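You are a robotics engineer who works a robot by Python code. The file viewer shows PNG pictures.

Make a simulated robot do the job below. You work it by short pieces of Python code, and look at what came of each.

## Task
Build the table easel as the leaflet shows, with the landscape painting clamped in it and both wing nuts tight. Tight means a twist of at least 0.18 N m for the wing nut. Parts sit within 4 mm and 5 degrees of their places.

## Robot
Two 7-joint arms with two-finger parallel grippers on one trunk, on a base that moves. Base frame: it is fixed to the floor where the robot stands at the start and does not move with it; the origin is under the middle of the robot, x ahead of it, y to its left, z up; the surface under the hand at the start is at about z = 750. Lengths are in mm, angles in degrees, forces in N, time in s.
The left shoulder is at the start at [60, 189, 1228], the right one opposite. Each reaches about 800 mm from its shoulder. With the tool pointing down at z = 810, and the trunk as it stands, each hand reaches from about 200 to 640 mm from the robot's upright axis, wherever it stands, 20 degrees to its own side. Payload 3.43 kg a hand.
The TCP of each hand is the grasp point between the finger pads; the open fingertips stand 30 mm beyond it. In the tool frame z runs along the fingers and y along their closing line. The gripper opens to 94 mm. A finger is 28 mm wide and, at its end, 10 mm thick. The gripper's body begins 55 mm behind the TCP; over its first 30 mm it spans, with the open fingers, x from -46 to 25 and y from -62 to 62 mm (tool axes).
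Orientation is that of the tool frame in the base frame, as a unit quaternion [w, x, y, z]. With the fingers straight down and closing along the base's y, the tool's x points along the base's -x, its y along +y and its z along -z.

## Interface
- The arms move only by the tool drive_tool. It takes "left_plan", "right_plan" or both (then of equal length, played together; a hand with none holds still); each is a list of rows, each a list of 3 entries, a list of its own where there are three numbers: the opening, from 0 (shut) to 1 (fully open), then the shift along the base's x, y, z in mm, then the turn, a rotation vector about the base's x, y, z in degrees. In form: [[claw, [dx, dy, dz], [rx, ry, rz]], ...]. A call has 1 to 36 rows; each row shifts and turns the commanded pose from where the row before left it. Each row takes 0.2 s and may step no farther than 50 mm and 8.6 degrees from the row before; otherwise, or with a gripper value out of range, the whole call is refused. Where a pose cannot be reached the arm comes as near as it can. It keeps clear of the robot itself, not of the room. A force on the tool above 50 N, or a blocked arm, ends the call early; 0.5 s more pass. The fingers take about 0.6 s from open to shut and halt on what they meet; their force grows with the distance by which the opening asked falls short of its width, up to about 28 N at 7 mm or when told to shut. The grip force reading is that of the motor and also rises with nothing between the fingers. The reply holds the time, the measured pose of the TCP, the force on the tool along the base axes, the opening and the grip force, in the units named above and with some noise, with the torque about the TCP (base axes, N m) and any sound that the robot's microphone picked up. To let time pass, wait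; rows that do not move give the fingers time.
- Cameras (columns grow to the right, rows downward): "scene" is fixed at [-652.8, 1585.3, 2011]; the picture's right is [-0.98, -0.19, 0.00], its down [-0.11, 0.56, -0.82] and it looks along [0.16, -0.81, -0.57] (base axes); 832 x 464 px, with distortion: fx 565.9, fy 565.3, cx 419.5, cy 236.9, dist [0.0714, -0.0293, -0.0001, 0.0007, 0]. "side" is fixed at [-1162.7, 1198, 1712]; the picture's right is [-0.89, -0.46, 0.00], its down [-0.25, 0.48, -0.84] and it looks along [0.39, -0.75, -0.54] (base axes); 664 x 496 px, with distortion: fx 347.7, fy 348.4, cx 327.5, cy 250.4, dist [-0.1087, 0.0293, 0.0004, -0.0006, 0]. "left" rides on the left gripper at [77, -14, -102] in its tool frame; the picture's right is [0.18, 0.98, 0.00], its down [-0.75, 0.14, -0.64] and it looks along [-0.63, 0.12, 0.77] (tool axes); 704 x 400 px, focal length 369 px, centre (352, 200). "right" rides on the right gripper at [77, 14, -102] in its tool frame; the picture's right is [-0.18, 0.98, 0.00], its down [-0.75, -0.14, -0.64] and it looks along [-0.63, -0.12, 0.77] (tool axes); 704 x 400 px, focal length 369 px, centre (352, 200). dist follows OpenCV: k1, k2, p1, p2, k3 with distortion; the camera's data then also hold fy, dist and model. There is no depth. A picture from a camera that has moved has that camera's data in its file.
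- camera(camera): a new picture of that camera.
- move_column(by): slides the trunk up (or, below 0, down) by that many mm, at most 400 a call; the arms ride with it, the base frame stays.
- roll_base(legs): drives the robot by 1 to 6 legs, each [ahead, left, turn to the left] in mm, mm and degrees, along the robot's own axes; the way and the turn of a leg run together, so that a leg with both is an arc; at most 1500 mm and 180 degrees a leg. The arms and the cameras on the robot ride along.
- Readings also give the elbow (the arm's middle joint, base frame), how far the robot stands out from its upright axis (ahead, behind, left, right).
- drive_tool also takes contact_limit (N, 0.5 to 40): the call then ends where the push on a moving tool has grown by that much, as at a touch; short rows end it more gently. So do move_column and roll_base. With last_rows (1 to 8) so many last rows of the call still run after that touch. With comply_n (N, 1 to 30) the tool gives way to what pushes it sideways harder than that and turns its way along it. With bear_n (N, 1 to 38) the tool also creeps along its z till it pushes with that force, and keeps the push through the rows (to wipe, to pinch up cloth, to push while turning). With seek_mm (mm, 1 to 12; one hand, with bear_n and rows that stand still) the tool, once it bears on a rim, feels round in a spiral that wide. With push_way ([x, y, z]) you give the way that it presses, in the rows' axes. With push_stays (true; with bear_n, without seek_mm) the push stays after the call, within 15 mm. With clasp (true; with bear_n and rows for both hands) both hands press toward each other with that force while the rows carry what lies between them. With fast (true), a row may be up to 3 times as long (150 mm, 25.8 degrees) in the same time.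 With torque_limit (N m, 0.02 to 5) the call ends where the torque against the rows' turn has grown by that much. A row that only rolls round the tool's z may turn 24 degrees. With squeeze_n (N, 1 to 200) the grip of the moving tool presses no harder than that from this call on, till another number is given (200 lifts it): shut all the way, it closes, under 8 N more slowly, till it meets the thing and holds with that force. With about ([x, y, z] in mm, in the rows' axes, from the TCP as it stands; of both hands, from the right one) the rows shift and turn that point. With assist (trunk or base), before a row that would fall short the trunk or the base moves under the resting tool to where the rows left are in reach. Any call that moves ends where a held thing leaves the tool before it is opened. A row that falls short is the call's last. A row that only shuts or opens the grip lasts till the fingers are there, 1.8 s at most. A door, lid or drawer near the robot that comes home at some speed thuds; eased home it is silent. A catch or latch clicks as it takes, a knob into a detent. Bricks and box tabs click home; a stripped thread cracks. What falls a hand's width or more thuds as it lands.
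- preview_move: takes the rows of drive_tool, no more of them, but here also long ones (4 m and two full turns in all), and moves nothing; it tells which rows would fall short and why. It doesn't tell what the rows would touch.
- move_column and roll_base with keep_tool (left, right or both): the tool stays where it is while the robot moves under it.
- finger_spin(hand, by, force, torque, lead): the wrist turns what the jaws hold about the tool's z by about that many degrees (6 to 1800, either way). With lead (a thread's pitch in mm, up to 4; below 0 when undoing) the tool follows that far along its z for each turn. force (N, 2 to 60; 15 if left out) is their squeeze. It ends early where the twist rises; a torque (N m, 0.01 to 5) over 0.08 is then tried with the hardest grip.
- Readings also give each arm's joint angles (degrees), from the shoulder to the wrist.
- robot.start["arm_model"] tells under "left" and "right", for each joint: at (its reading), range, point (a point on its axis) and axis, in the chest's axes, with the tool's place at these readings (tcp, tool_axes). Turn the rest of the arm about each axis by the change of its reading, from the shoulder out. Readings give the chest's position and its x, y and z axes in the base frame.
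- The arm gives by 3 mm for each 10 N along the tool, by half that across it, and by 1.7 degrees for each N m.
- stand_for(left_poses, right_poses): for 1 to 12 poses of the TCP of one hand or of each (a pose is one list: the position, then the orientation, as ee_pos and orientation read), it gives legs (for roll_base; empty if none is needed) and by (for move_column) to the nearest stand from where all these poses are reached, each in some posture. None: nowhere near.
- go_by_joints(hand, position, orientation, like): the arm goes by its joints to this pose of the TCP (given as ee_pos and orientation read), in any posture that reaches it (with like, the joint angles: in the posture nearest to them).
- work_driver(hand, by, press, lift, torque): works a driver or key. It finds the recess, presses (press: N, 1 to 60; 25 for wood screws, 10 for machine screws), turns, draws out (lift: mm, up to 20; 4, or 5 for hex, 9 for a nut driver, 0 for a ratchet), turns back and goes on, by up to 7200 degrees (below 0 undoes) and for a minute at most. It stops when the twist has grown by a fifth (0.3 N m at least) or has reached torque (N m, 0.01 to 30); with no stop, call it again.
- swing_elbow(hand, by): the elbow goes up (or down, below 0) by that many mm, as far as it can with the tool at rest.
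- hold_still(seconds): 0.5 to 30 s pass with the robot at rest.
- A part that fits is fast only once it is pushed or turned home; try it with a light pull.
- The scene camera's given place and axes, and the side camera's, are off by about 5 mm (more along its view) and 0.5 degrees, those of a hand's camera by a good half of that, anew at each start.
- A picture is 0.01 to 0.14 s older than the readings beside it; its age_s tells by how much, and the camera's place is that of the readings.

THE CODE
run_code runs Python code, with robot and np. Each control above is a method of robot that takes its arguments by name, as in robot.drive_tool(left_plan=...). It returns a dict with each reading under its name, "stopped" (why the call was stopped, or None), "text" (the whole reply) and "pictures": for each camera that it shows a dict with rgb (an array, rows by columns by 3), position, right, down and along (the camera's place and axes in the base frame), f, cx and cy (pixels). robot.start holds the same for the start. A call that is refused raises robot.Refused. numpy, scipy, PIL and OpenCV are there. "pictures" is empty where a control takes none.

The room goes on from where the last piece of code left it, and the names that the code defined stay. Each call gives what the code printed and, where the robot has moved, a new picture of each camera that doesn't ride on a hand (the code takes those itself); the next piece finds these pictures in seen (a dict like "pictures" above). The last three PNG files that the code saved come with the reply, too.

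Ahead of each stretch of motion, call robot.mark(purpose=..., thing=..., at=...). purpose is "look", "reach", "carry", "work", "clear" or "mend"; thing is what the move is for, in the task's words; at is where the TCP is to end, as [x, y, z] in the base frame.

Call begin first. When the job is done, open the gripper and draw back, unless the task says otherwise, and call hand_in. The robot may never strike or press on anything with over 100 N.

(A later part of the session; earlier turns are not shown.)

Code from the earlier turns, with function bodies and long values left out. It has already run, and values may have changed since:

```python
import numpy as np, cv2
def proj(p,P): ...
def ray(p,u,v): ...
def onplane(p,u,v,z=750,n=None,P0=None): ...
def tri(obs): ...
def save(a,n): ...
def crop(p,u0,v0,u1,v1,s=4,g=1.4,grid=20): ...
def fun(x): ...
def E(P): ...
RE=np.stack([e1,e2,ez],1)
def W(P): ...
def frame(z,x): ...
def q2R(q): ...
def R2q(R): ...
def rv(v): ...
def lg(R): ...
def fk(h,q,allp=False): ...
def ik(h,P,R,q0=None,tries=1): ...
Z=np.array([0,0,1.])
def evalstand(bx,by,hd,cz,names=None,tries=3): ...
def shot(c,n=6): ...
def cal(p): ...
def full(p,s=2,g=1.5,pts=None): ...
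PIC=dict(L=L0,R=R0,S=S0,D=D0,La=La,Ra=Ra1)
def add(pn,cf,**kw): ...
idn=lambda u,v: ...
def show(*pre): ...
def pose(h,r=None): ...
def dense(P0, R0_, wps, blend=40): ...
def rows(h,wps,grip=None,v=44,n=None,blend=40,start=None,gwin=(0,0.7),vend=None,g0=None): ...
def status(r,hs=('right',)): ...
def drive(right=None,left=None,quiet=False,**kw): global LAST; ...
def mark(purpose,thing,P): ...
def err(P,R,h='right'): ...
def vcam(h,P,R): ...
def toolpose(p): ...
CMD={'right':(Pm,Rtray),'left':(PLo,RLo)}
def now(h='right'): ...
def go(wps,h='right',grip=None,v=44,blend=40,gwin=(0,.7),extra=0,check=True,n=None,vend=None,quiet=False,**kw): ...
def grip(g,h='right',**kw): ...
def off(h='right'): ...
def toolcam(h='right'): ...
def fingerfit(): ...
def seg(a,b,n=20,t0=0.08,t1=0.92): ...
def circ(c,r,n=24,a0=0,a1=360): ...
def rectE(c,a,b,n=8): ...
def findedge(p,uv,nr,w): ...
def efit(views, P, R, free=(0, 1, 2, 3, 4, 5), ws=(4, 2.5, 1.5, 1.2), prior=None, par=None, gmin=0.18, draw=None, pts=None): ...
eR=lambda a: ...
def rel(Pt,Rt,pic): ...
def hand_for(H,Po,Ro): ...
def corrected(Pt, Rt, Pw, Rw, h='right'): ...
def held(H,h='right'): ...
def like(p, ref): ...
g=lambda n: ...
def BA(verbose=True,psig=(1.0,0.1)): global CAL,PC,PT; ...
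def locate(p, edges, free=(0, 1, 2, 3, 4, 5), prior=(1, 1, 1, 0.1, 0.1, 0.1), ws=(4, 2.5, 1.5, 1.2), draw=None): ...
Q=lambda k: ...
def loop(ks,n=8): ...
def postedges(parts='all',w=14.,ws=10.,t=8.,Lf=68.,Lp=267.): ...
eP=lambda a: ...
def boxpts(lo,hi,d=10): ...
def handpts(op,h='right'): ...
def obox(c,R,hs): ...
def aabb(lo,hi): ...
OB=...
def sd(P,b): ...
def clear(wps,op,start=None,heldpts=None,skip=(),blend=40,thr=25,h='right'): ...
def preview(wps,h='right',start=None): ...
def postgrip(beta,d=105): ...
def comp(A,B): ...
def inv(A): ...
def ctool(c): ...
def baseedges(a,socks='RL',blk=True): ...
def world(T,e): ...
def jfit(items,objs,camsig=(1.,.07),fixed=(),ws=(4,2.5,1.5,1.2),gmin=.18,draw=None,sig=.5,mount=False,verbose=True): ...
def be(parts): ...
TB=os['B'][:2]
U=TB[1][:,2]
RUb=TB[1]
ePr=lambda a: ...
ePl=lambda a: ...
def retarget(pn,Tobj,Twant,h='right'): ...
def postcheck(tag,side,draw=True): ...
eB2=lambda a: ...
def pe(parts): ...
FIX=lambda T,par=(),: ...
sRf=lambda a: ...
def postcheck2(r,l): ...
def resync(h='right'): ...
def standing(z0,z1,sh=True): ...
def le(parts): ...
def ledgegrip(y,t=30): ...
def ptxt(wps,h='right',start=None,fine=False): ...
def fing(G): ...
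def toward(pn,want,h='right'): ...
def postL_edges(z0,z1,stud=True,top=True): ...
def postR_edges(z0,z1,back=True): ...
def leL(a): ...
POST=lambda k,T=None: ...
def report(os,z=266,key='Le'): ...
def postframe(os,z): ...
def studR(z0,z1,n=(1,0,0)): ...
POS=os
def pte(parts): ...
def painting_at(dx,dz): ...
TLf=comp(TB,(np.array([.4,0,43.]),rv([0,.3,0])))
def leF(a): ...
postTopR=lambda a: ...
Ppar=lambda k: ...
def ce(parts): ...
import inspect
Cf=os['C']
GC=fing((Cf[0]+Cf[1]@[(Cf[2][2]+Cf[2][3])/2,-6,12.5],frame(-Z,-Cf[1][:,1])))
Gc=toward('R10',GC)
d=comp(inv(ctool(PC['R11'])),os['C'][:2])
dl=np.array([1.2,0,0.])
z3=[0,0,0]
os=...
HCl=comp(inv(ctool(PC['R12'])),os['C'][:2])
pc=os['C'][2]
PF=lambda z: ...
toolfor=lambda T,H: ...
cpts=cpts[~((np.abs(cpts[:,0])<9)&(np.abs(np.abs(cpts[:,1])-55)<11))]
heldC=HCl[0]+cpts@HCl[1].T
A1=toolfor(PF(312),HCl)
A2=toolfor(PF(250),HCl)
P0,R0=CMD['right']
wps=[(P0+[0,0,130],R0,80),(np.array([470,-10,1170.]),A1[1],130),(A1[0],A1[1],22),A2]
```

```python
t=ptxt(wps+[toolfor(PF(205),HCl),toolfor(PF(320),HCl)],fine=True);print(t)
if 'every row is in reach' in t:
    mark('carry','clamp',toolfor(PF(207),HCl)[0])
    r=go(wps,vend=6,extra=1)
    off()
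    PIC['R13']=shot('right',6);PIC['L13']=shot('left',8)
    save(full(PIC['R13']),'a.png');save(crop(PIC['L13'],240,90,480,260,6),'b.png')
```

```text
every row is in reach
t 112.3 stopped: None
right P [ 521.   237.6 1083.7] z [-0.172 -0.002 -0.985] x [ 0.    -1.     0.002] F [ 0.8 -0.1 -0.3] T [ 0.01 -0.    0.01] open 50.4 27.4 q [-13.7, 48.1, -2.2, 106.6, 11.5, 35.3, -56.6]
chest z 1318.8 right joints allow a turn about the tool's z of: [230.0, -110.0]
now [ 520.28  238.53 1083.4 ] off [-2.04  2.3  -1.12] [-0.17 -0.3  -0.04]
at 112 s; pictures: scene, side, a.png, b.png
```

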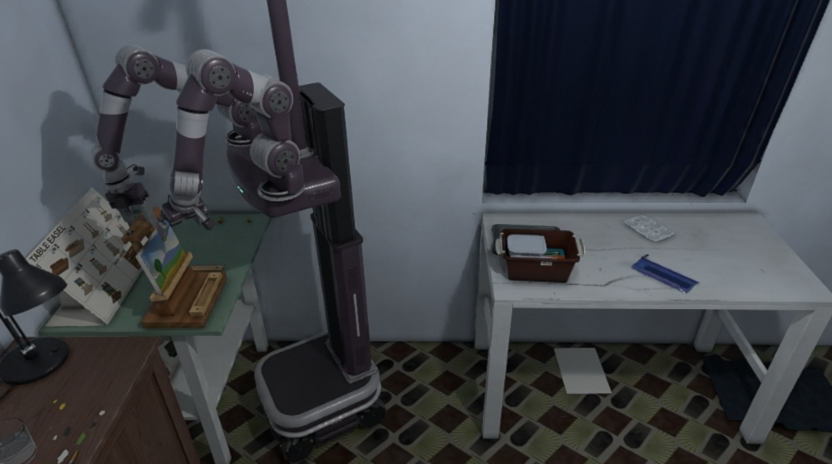

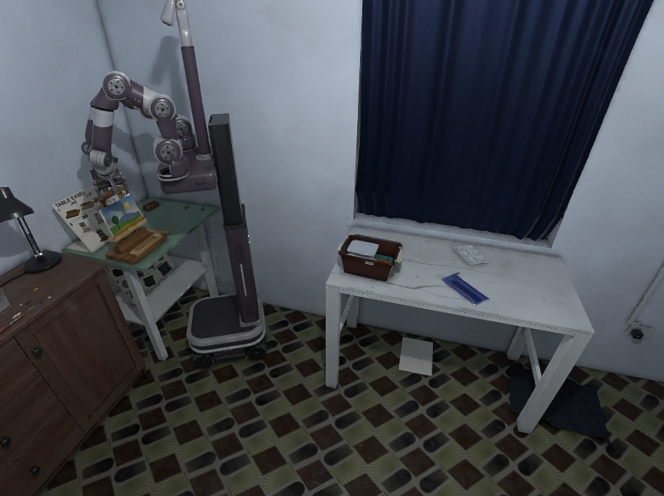

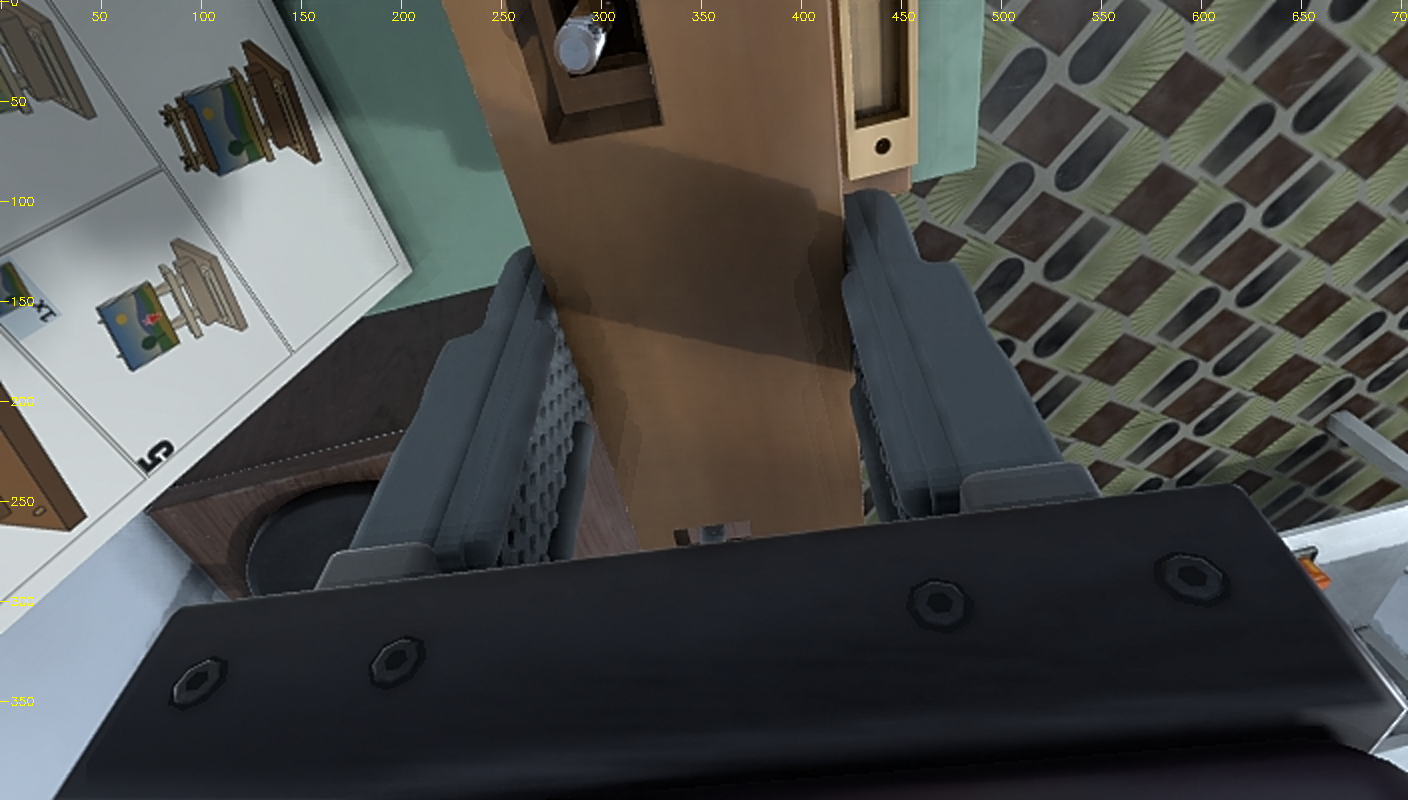

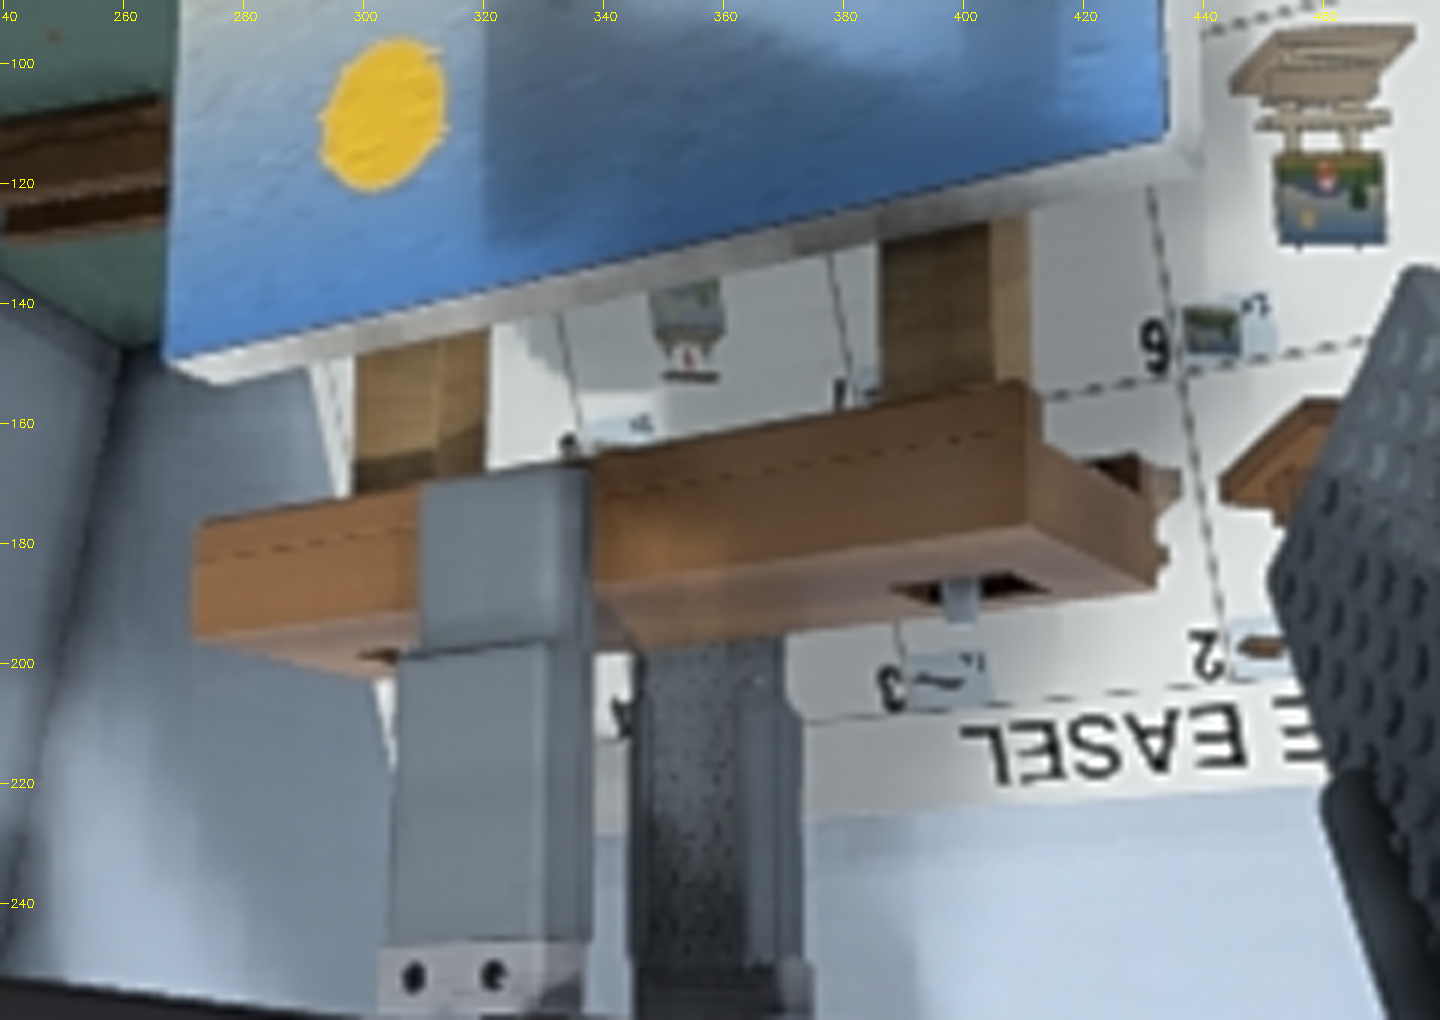

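```python
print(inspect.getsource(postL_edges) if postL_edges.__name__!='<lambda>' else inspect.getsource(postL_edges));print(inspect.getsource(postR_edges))
save(crop(PIC['R13'],245,0,345,85,10,1.8),'a.png');save(crop(PIC['R13'],320,245,390,285,14,1.8),'b.png')
Tc=comp(ctool(cal(PIC['R13'])),HCl)
print(comp(inv(PF(250)),Tc)[0])
```

```text
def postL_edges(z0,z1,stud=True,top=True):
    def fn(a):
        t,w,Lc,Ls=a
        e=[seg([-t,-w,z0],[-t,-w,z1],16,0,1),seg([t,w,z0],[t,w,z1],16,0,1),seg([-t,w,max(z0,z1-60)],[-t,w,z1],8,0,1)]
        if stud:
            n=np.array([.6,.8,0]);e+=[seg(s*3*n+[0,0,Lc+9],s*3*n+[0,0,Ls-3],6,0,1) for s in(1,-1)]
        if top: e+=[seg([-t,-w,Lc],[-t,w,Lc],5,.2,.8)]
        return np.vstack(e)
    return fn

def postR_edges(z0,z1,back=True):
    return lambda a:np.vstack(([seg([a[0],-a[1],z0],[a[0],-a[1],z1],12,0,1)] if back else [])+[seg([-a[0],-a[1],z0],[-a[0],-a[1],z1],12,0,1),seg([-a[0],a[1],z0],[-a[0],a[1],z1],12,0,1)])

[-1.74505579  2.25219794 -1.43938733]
at 112 s; pictures: a.png, b.png
```

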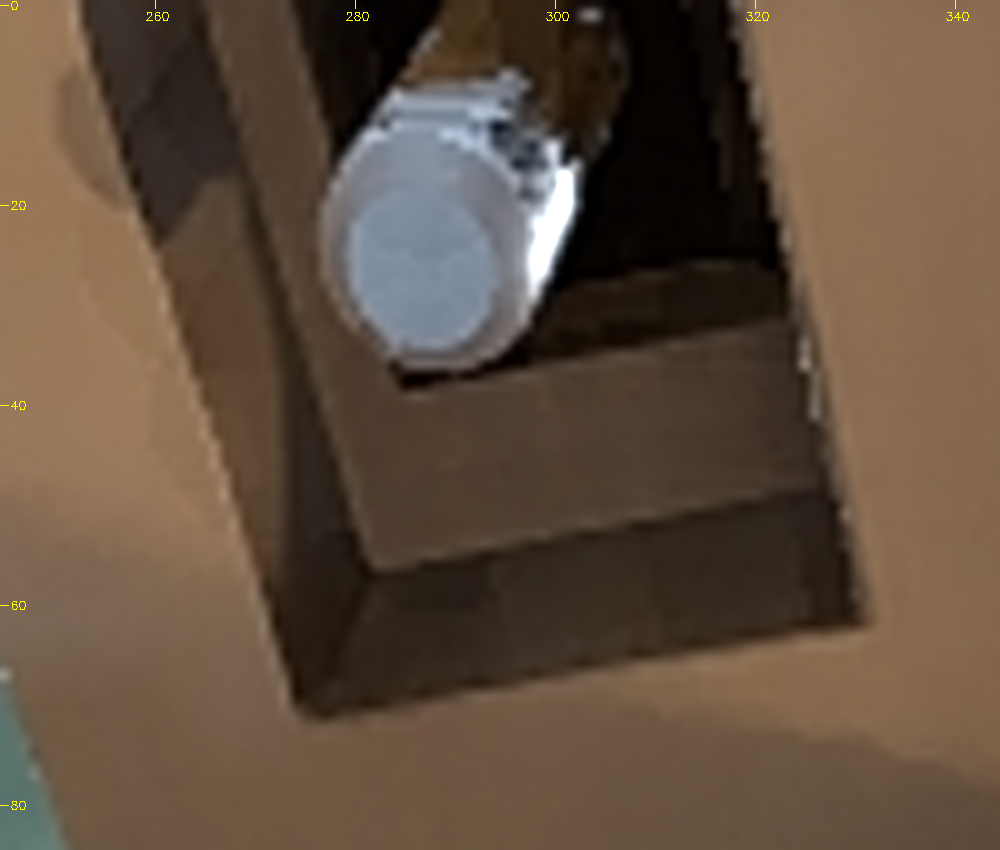

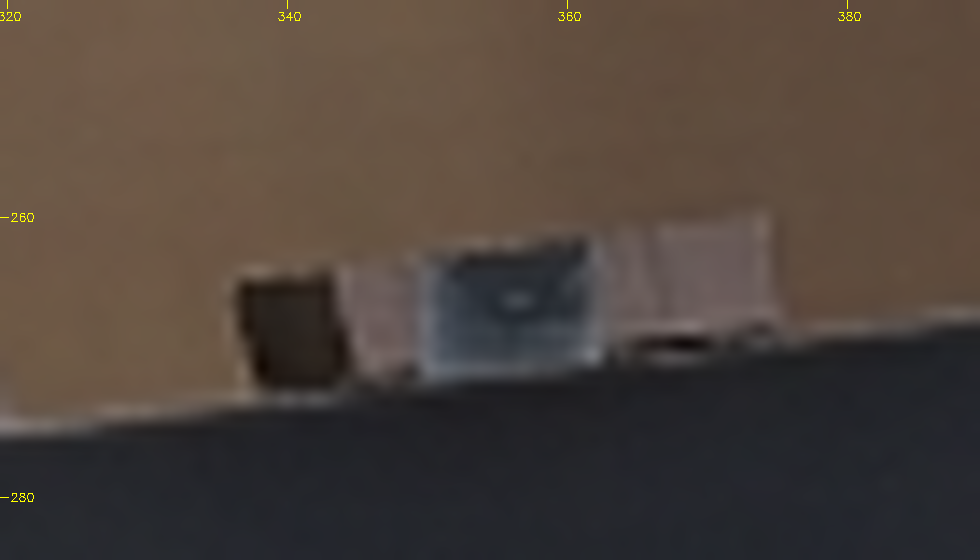

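```python
pc[5:]=[14,8,7]
tipR=lambda a:np.vstack([circ([0,0,a[3]],2.0,16),circ([0,0,a[3]-1],2.95,10,-30,170)])
c=cal(PIC['R13']);Tc=comp(ctool(c),HCl)
for h in (3,4.5,6,7.5):
    X=E(onplane(c,286.3,26.3,n=W(Tc[1][:,2]),P0=W(Tc[0]+h*Tc[1][:,2])));print(h,(Tc[1].T@(X-Tc[0])).round(2))
# initial guess of the right camera from the stud tip
X=E(onplane(c,286.3,26.3,n=W(Tc[1][:,2]),P0=W(Tc[0]+5.5*Tc[1][:,2])));tip=POS['PR'][0]+POS['PR'][1][:,2]*294
print('tip seen - model',RUb.T@(X-tip))
objs={'C':dict(T=Tc,s=[1,1,1,.3,.3,.3],par=pc,ps=[.1,.1,.1,.1,.3,.3,.3,.01]),'PR':Ppar('PR'),'PL':Ppar('PL')}
it=[('L13','C',ce('front=15:80 front=-78:-45 fbot=15:80 fbot=-78:-45 eL hL')),('L13','PR',postR_edges(240,252,back=False)),('L13','PL',postL_edges(240,252,stud=False,top=False)),('L13','PL',studR(289.5,292.5,(.6,.8,0))),
    ('R13','C',ce('hR hL back=-60:-20 front=-60:-25 back=40:60 front=40:60')),('R13','PR',tipR),('R13','PL',studR(280,285))]
os=jfit(it,objs,ws=(6,4,2.5,1.5,1.2),draw=['L13','R13'])
report(os,265.5,'C');report(os,294,'C')
```

```text
3 [  0.86 -56.62   3.  ]
4.5 [  0.51 -56.92   4.46]
6 [  0.24 -57.23   6.03]
7.5 [ -0.11 -57.53   7.5 ]
tip seen - model [-1.52605086  0.17220067 -0.70497138]
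med [('L13', 'C', 58, 0.14), ('L13', 'PR', 24, 0.09), ('L13', 'PL', 40, 0.09), ('L13', 'PL', 16, 0.31), ('R13', 'C', 38, 0.14), ('R13', 'PR', 24, 0.18), ('R13', 'PL', 14, 0.59)]
  L13 [-0.76 -0.19 -1.23  0.   -0.03 -0.01]
  R13 [-0.85  0.24 -0.54 -0.01 -0.01 -0.  ]
  C [ 0.77 -0.06  0.3   0.1   0.06  0.11  0.01  0.   -0.    0.02 -0.02 -0.33
 -0.33  0.  ] sd [0.49 0.46 0.58 0.11 0.22 0.1  0.07 0.1  0.07 0.08 0.25 0.23 0.23 0.01]
  PR [-0.    0.02 -0.08 -0.07 -0.07 -0.1  -0.02  0.05  0.   -2.03] sd [0.15 0.15 0.3  0.1  0.1  0.29 0.1  0.09 1.   0.98]
  PL [ 0.   -0.01 -0.    0.03  0.02 -0.03 -0.04 -0.1   0.    0.  ] sd [0.15 0.15 0.3  0.1  0.1  0.28 0.09 0.07 1.   1.5 ]
C in base [  1.74   2.07 248.85] [-0.04  0.36  0.24]
PR top in base [  2.35 -54.83 226.36] in part [  0.5  -56.88 -22.53] axis [0.18 0.01] [  8.   10.1 265.3 292. ]
PL top in base [  2.37  54.8  226.32] in part [  0.99  52.74 -22.5 ] axis [ 0.25 -0.1 ] [  8.    9.9 265.3 294. ]
C in base [  1.74   2.07 248.85] [-0.04  0.36  0.24]
PR top in base [  2.62 -54.8  254.86] in part [  0.59 -56.88   5.97] axis [0.18 0.01] [  8.   10.1 265.3 292. ]
PL top in base [  2.67  54.77 254.81] in part [ 1.12 52.69  6.  ] axis [ 0.25 -0.1 ] [  8.    9.9 265.3 294. ]
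at 112 s; pictures: e0.png, e1.png
```

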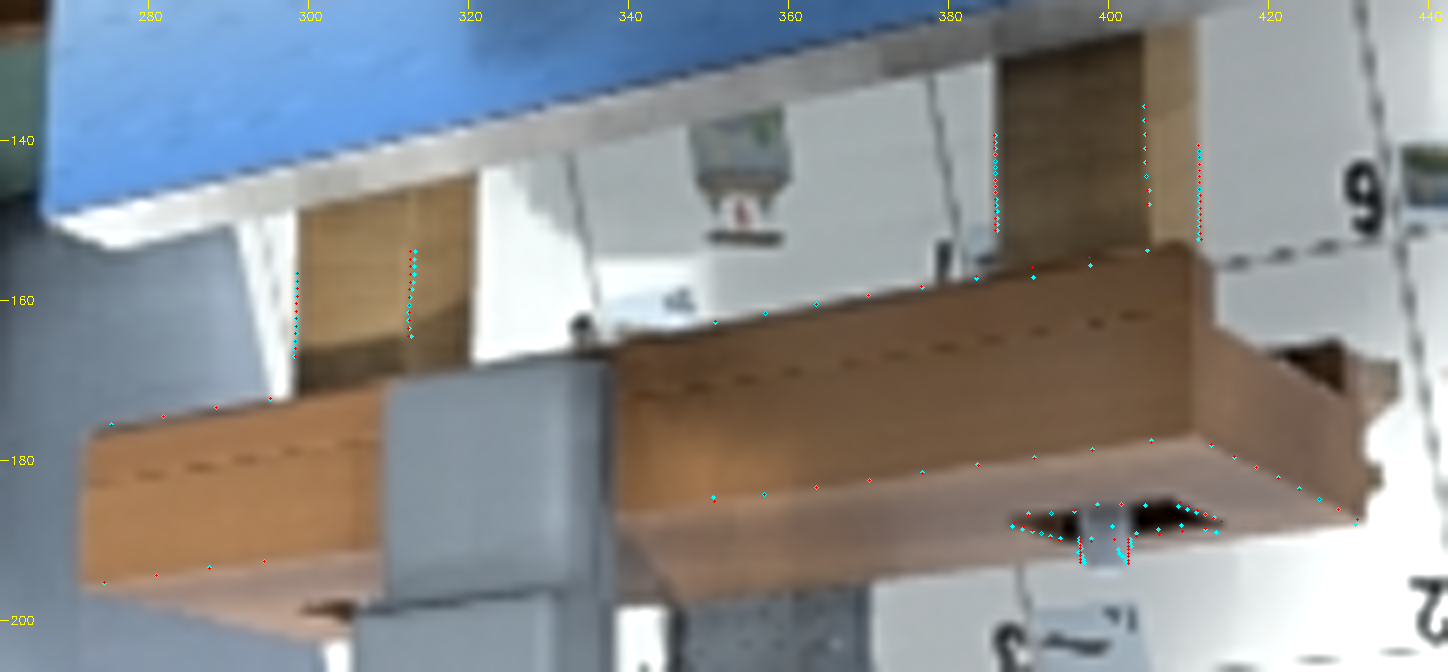

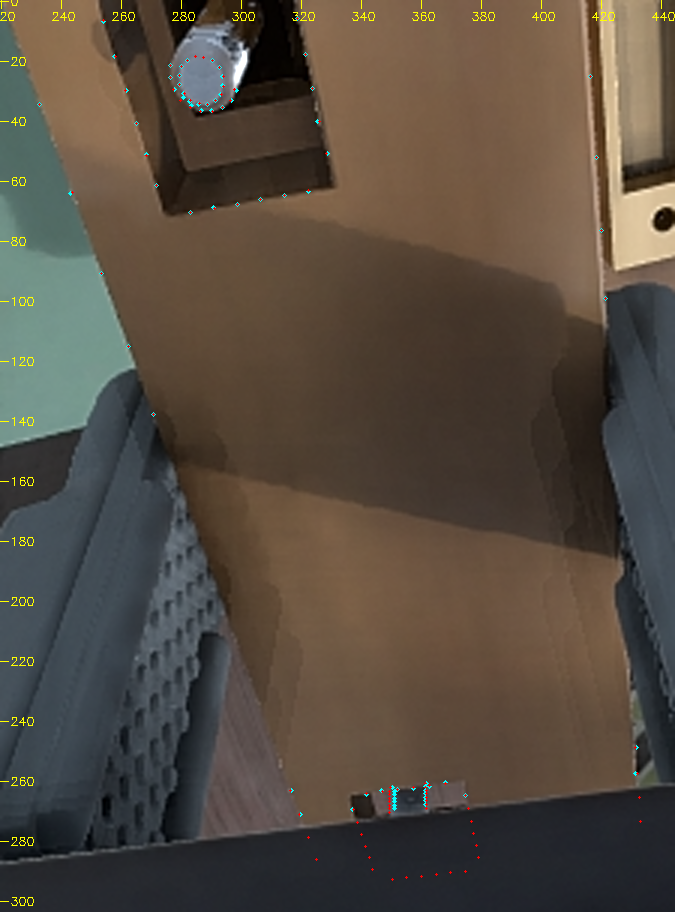

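```python
Tw=lambda z:(postframe(os,z)[0]+RUb@[-.1,0,0],postframe(os,z)[1])
B1=retarget('R13',os['C'][:2],Tw(246));B2=retarget('R13',os['C'][:2],Tw(204))
print(B1[0]-CMD['right'][0],lg(B1[1]@CMD['right'][1].T))
mark('carry','clamp',B2[0]+3*U)
r=go([(B1[0],B1[1],1),B2],v=4.5,contact_limit=6)
print(RUb.T@(comp(now('right'),HCl)[0]-TB[0]))
PIC['R14']=shot('right',6);PIC['L14']=shot('left',8)
save(full(PIC['R14']),'a.png');save(crop(PIC['L14'],240,70,480,240,6),'b.png')
```

```text
[ 0.23193606 -2.05658039 -2.97151096] [-0.00418186  0.2128846  -0.271454  ]
t 115.0 stopped: None
right P [ 516.3  235.8 1040.7] z [-0.18  -0.001 -0.984] x [-0.007 -1.     0.002] F [0.4 0.2 1.8] T [ 0.06 -0.03  0.05] open 50.4 27.4 q [-13.8, 52.9, 0.5, 104.9, 14.3, 30.1, -59.1]
chest z 1318.9 right joints allow a turn about the tool's z of: [230.0, -110.0]
[  2.40491496  -1.96372738 205.60783063]
at 115 s; pictures: scene, side, a.png, b.png
```

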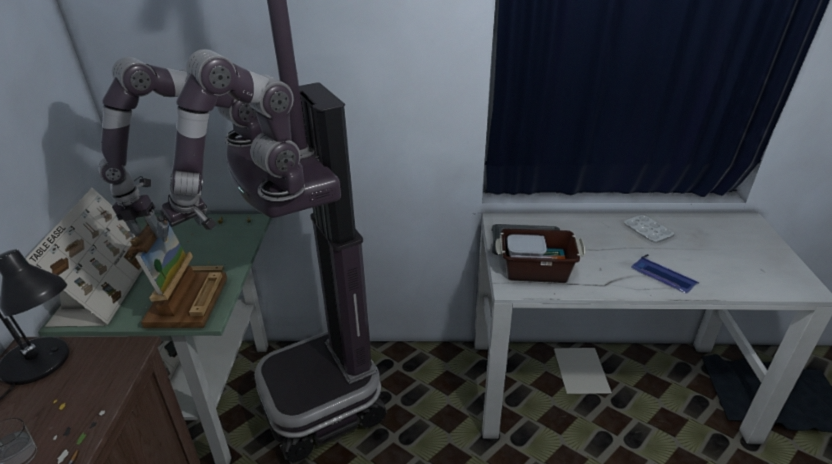

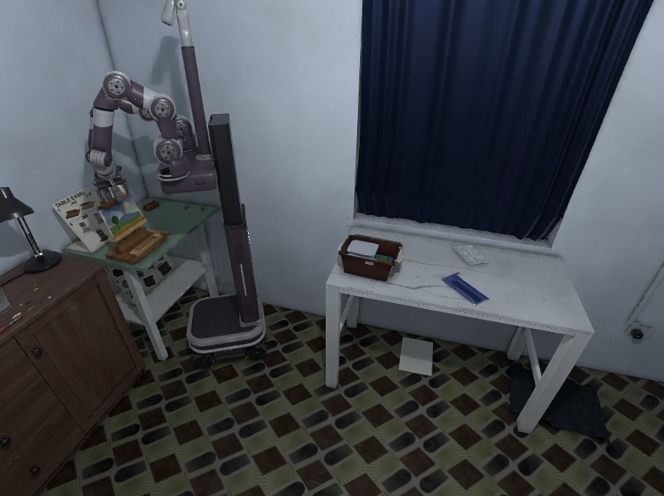

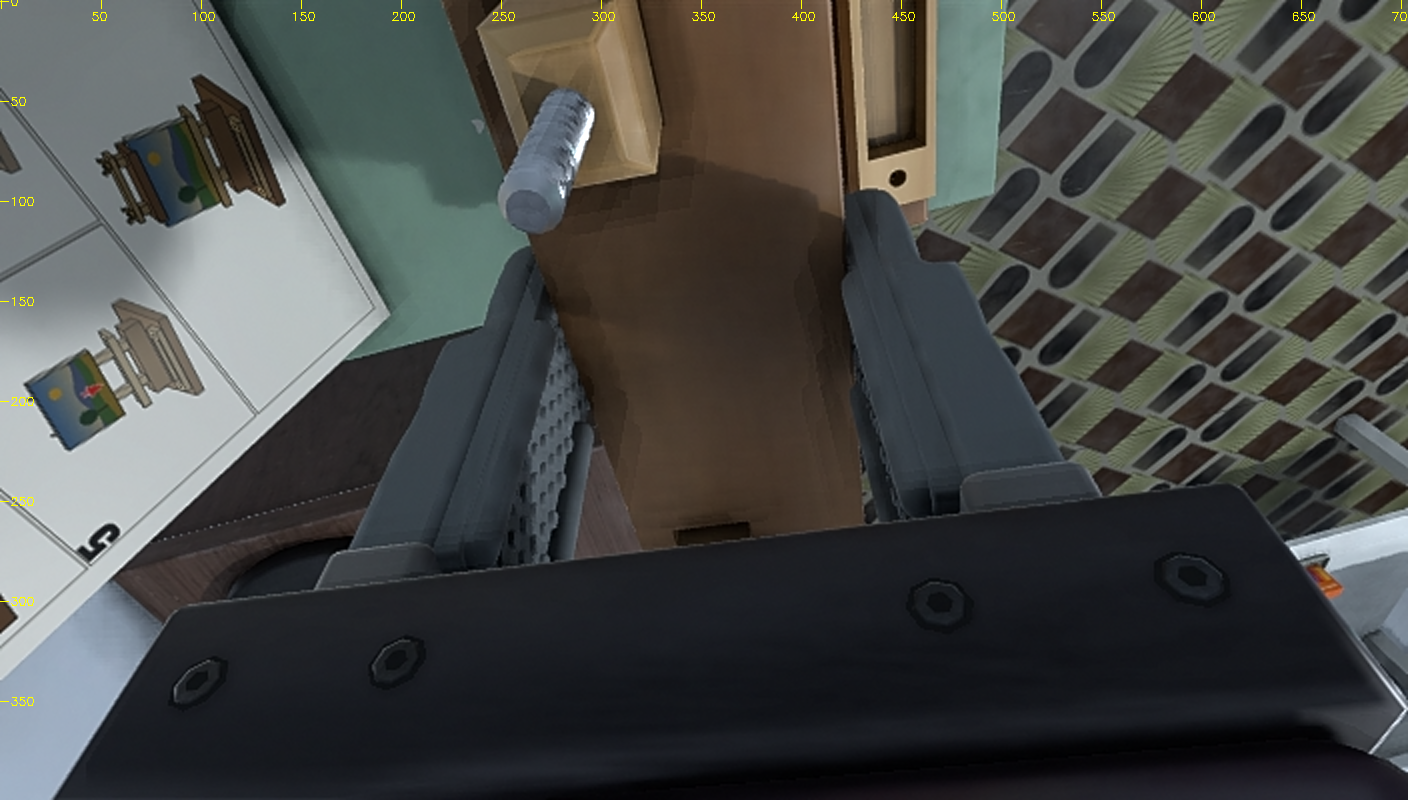

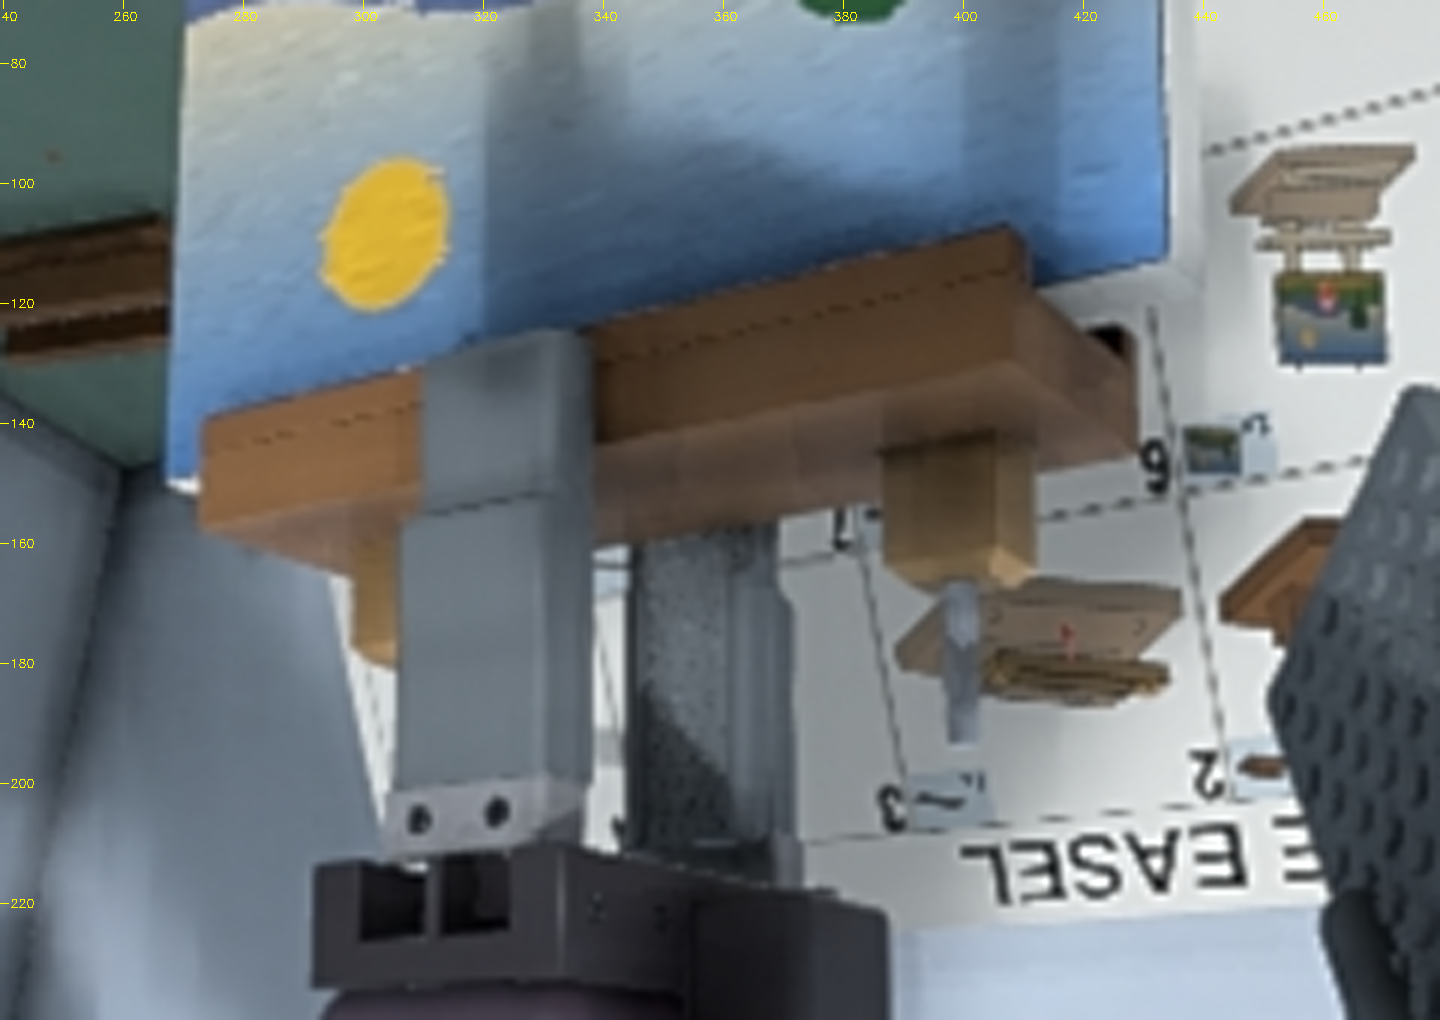

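```python
Tc=comp(ctool(cal(PIC['R14'])),HCl)
pedges=lambda a:np.vstack([seg([-7.5,100,-60],[-7.5,100,0],10),seg([-7.5,82,0],[-7.5,100,0],5),seg([-7.5,-100,-60],[-7.5,-100,-5],10),seg([7.5,88,0],[7.5,100,0],3)])
objs={'C':dict(T=Tc,s=[1,1,1.5,.3,.3,.3],par=os['C'][2],ps=[.1,.1,.1,.1,.3,.3,.3,.01]),'PR':Ppar('PR'),'PL':Ppar('PL'),'Pa':dict(T=(TB[0]+RUb@[-13.5,0,193],PF(200)[1]),s=[.4,1.5,1,.1,.3,.1])}
it=[('L14','C',ce('front=15:80 front=-78:-45 fbot=15:80 fbot=-78:-45 eL')),('L14','PL',postL_edges(252,263,stud=True,top=False)),('L14','Pa',pedges),
    ('R14','C',ce('back=-35:-20 front=-60:-25 back=40:60 front=40:60')),('R14','PR',tipR)]
o2=jfit(it,objs,ws=(4,2.5,1.5,1.2),draw=['L14'])
report(o2,265.5,'C');print('painting top in B',comp(inv(TB),o2['Pa'][:2])[0].round(2),'in clamp',comp(inv(o2['C'][:2]),o2['Pa'][:2])[0].round(2))
r=robot.hold_still(seconds=.5);status(r)
```

```text
med [('L14', 'C', 34, 0.15), ('L14', 'PL', 52, 0.11), ('L14', 'Pa', 25, 0.09), ('R14', 'C', 11, 0.11), ('R14', 'PR', 11, 0.37)]
  L14 [-0.92 -0.17  0.12  0.   -0.01  0.  ]
  R14 [ 0.    0.78 -0.15 -0.01 -0.01  0.01]
  C [ 0.03  1.18  0.54  0.02  0.11  0.07 -0.   -0.   -0.02  0.02  0.11 -0.11
 -0.11 -0.  ] sd [0.59 0.64 0.6  0.14 0.28 0.12 0.1  0.1  0.1  0.1  0.29 0.24 0.24 0.01]
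  PR [ 0.02 -0.01  0.02  0.1   0.19  0.    0.   -0.    0.    0.58] sd [0.15 0.15 0.3  0.15 0.12 0.3  0.1  0.1  1.   1.22]
  PL [ 0.01 -0.01 -0.    0.05  0.07 -0.05 -0.05 -0.11 -0.    0.  ] sd [0.15 0.15 0.3  0.13 0.18 0.28 0.09 0.07 1.   1.5 ]
  Pa [-0.16 -0.21 -0.92 -0.02  0.05 -0.01] sd [0.37 0.59 0.61 0.1  0.28 0.09]
C in base [  2.45  -0.78 206.14] [ 0.04  0.79 -0.24]
PR top in base [  3.59 -55.64 226.45] in part [  1.1  -54.83  20.36] axis [ 0.01 -0.08] [  8.   10.  265.3 294.6]
PL top in base [  2.61  54.7  226.31] in part [-0.35 55.5  20.13] axis [-0.13 -0.04] [  8.    9.9 265.3 294. ]
painting top in B [-13.67  -0.21 192.08] in clamp [-15.92   0.5  -14.28]
t 115.5 stopped: None
right P [ 516.1  235.8 1040.7] z [-0.18  -0.001 -0.984] x [-0.007 -1.     0.002] F [0.4 0.1 2.8] T [0.02 0.01 0.04] open 50.4 27.5 q [-13.8, 52.8, 0.5, 104.9, 14.4, 30.1, -59.1]
chest z 1318.9
at 115 s; pictures: scene, side, e0.png
```

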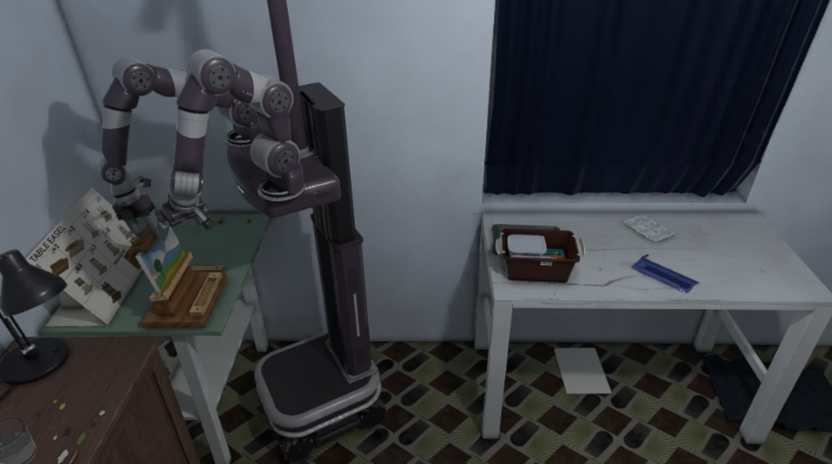

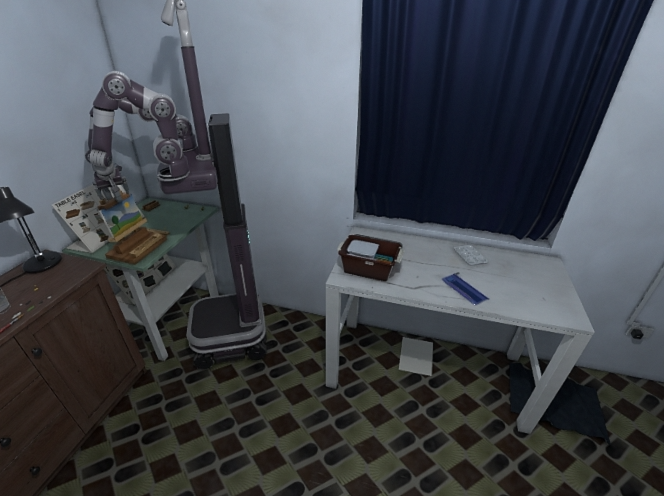

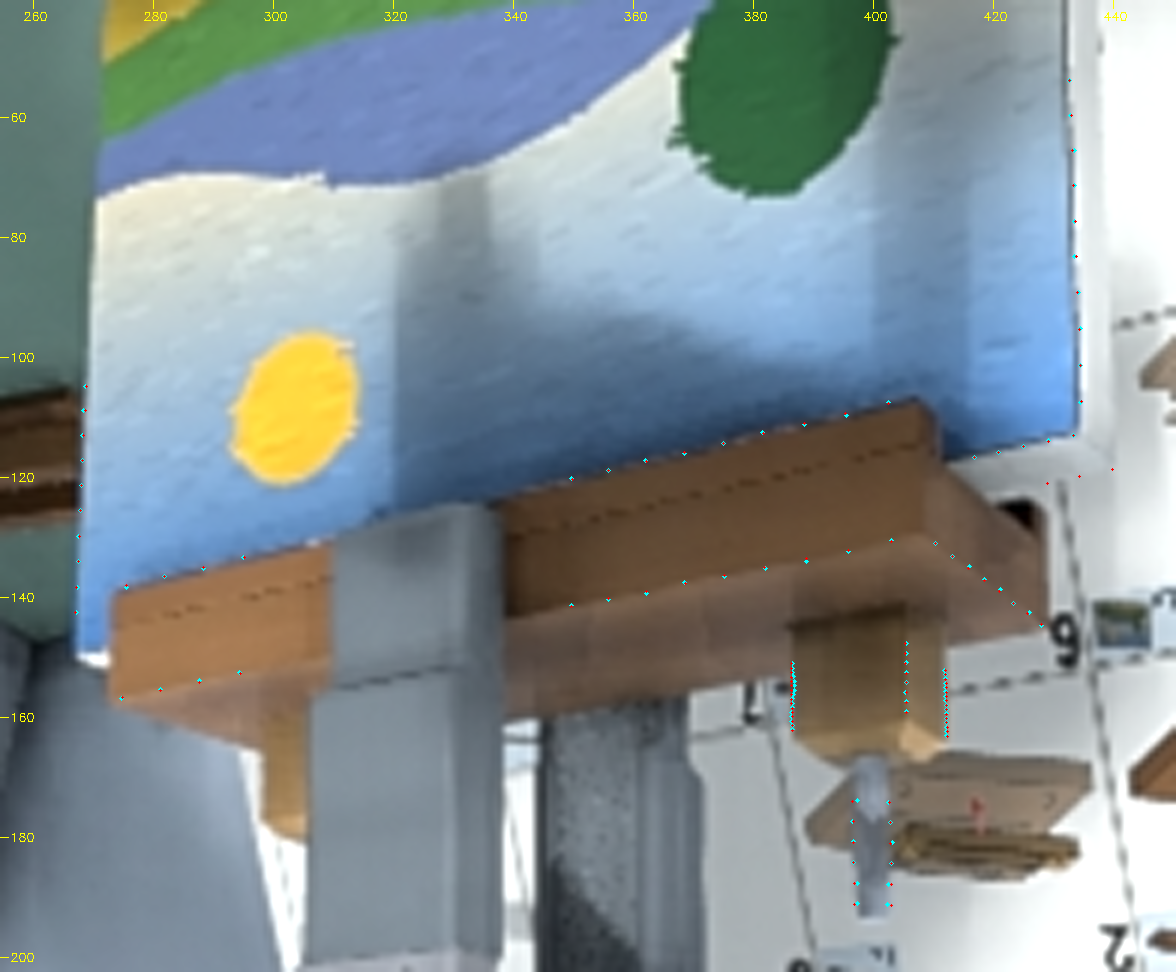

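```python
tc=toolcam('right')
for uv in[(88,302),(620,243),(27,399),(703,350)]:
    d=ray(dict(cal(PIC['R14']),**tc),*uv);t=(25-tc['position'][0])/d[0];print(uv,(tc['position']+t*d).round(1))
TCl=o2['C'][:2]
OB['clampup']=obox(TCl[0]+TCl[1]@[-8.5,0,-11],TCl[1],[25.5,80,11])
TBar=(np.array([469.1,70.6,762]),rv([0,0,2.0]))
GB=fing((TBar[0]+[0,0,20],frame(-Z,-TBar[1][:,0])))
clear([GB],40,start=(GB[0]+[0,0,200],GB[1]),thr=40)
print(comp(inv(TB),(GB[0],GB[1]))[0])
print(TLf)
```

```text
(88, 302) [ 25.  -45.9 -56.8]
(620, 243) [ 25.   47.2 -57.8]
(27, 399) [ 25.  -45.6 -74.1]
(703, 350) [ 25.   47.3 -75.5]
clearance {'fingers-painting': (31.8, 0.8), 'body-painting': (5.1, 0.57), 'body-postR': (39.6, 0.29), 'body-clampup': (23.9, 0.03), 'fingers-lip': (22.6, 0.77), 'fingers-ledgeup': (21.8, 0.86), 'body-lip': (-3.2, 0.91), 'body-ledgeup': (-4.6, 0.86), 'fingers-plate': (6.5, 0.97), 'fingers-block': (31.9, 0.77), 'fingers-bar': (7.7, 0.91), 'fingers-table': (2.0, 0.97), 'body-block': (11.8, 0.97)}
[  -7.27616493 -172.27929947  -45.74882654]
(array([491.9475087 , 242.51550267, 868.1876523 ]), array([[ 9.85512754e-01,  3.91726496e-03,  1.69556090e-01],
       [-3.95091625e-03,  9.99992185e-01, -1.38927462e-04],
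       [-1.69555309e-01, -5.32987126e-04,  9.85520529e-01]]))
at 115 s; pictures: none, as the robot has not moved
```

```python
def drawbox(im,p,T,lo,hi,u0,v0,s,col):
    C=np.array([[x,y,z] for x in(lo[0],hi[0]) for y in(lo[1],hi[1]) for z in(lo[2],hi[2])]);uv=(proj(p,(T[0]+C@T[1].T)@RE.T)-[u0,v0]+.5)*s
    for i in range(8):
        for j in range(i):
            if bin(i^j).count('1')==1: cv2.line(im,tuple(uv[i].astype(int).tolist()),tuple(uv[j].astype(int).tolist()),col,1)
for nm,a,b,f in(('10',(30,10,190,200),5,'a.png'),('14',(260,170,420,290),8,'b.png')):
    p=cal(PIC['L'+nm]);T=ctool(cal(PIC['R'+nm]));im=crop(p,*a,s=b,g=1.9)
    drawbox(im,p,T,[-46,-47,-115],[25,47,-55],a[0],a[1],b,(255,0,0));save(im,f)
```

```text
at 115 s; pictures: a.png, b.png
```

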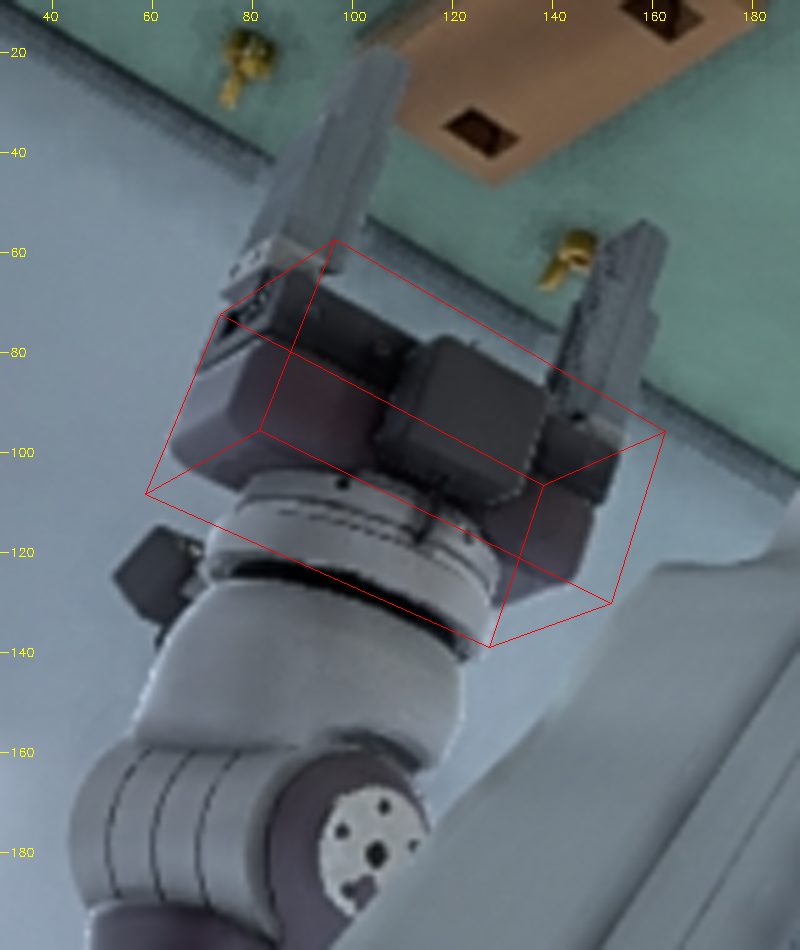

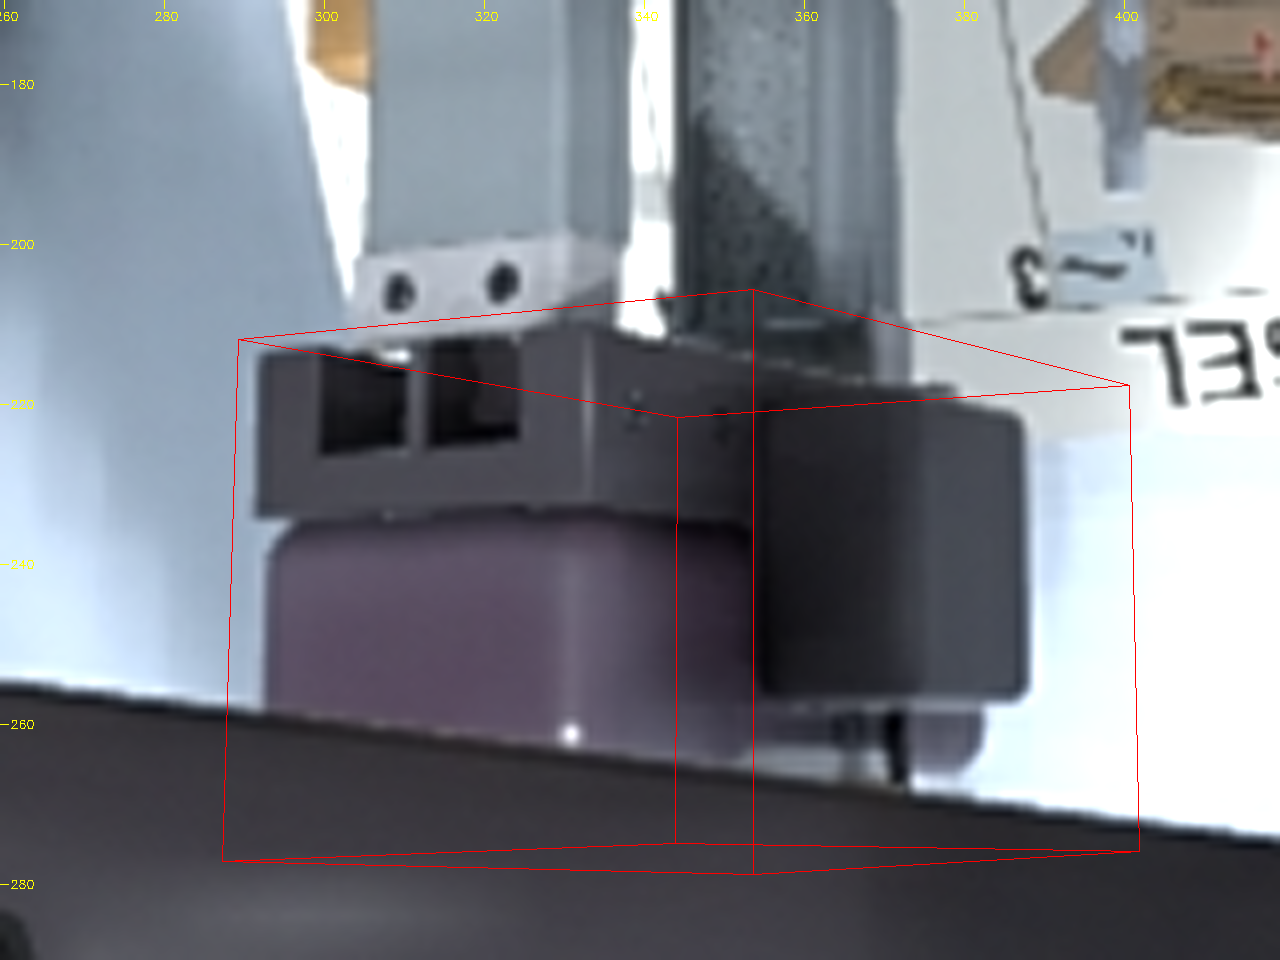

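```python
def handpts(op,h='right'):
    s=1 if h=='right' else -1
    fin=[boxpts([-14,op/2,0],[14,op/2+11,30],7),boxpts([-15,op/2,-55],[15,op/2+18,0])];fin+= [f*[1,-1,1] for f in fin]
    w=max(48,op/2+18)
    return dict(fingers=np.vstack(fin),body=np.vstack([boxpts([-26,-w,-115],[26,w,-55]),boxpts([-47,-22,-105],[-26,22,-55]),boxpts([-42,-42,-170],[42,42,-115],14),boxpts([-52,-52,-270],[52,52,-170],14)]),cam=boxpts([55,14*s-24,-135],[98,14*s+24,-88]))
GB=fing((TBar[0]+TBar[1]@[-7,0,20.5],frame(-Z,-TBar[1][:,0])))
HB=(GB[0]+[0,-3,50],GB[1])
P0,R0=CMD['right']
Rm=rv(lg(GB[1]@R0.T)*.75)@R0
wps=[(P0+U*100,R0,45),(np.array([480,45,1110.]),Rm,70),(HB[0]+[0,-15,110],HB[1],60),HB]
print(ptxt(wps+[GB],fine=True));print(len(rows('right',wps,start=CMD['right'])))
clear(wps,60,thr=35);clear([GB],40,start=HB)
```

```text
every row is in reach
19
clearance {'fingers-painting': (12.4, 0.01), 'fingers-postR': (26.0, 0.0), 'fingers-studR': (23.4, 0.28), 'fingers-clampup': (3.4, 0.0), 'body-studR': (24.1, 0.0), 'body-studL': (21.1, 0.0), 'fingers-lip': (17.6, 0.99), 'fingers-ledgeup': (17.0, 0.99), 'body-painting': (22.0, 0.99), 'body-lip': (18.7, 0.99), 'fingers-block': (27.9, 0.99), 'body-ledgeup': (22.2, 0.99), 'fingers-plate': (24.1, 0.99)}
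clearance {'body-painting': (19.2, 0.9), 'body-ledgeup': (13.6, 0.9), 'body-lip': (14.6, 0.9), 'fingers-plate': (8.8, 0.9), 'fingers-bar': (7.7, 0.7), 'fingers-table': (2.5, 0.9)}
at 115 s; pictures: scene, side
```

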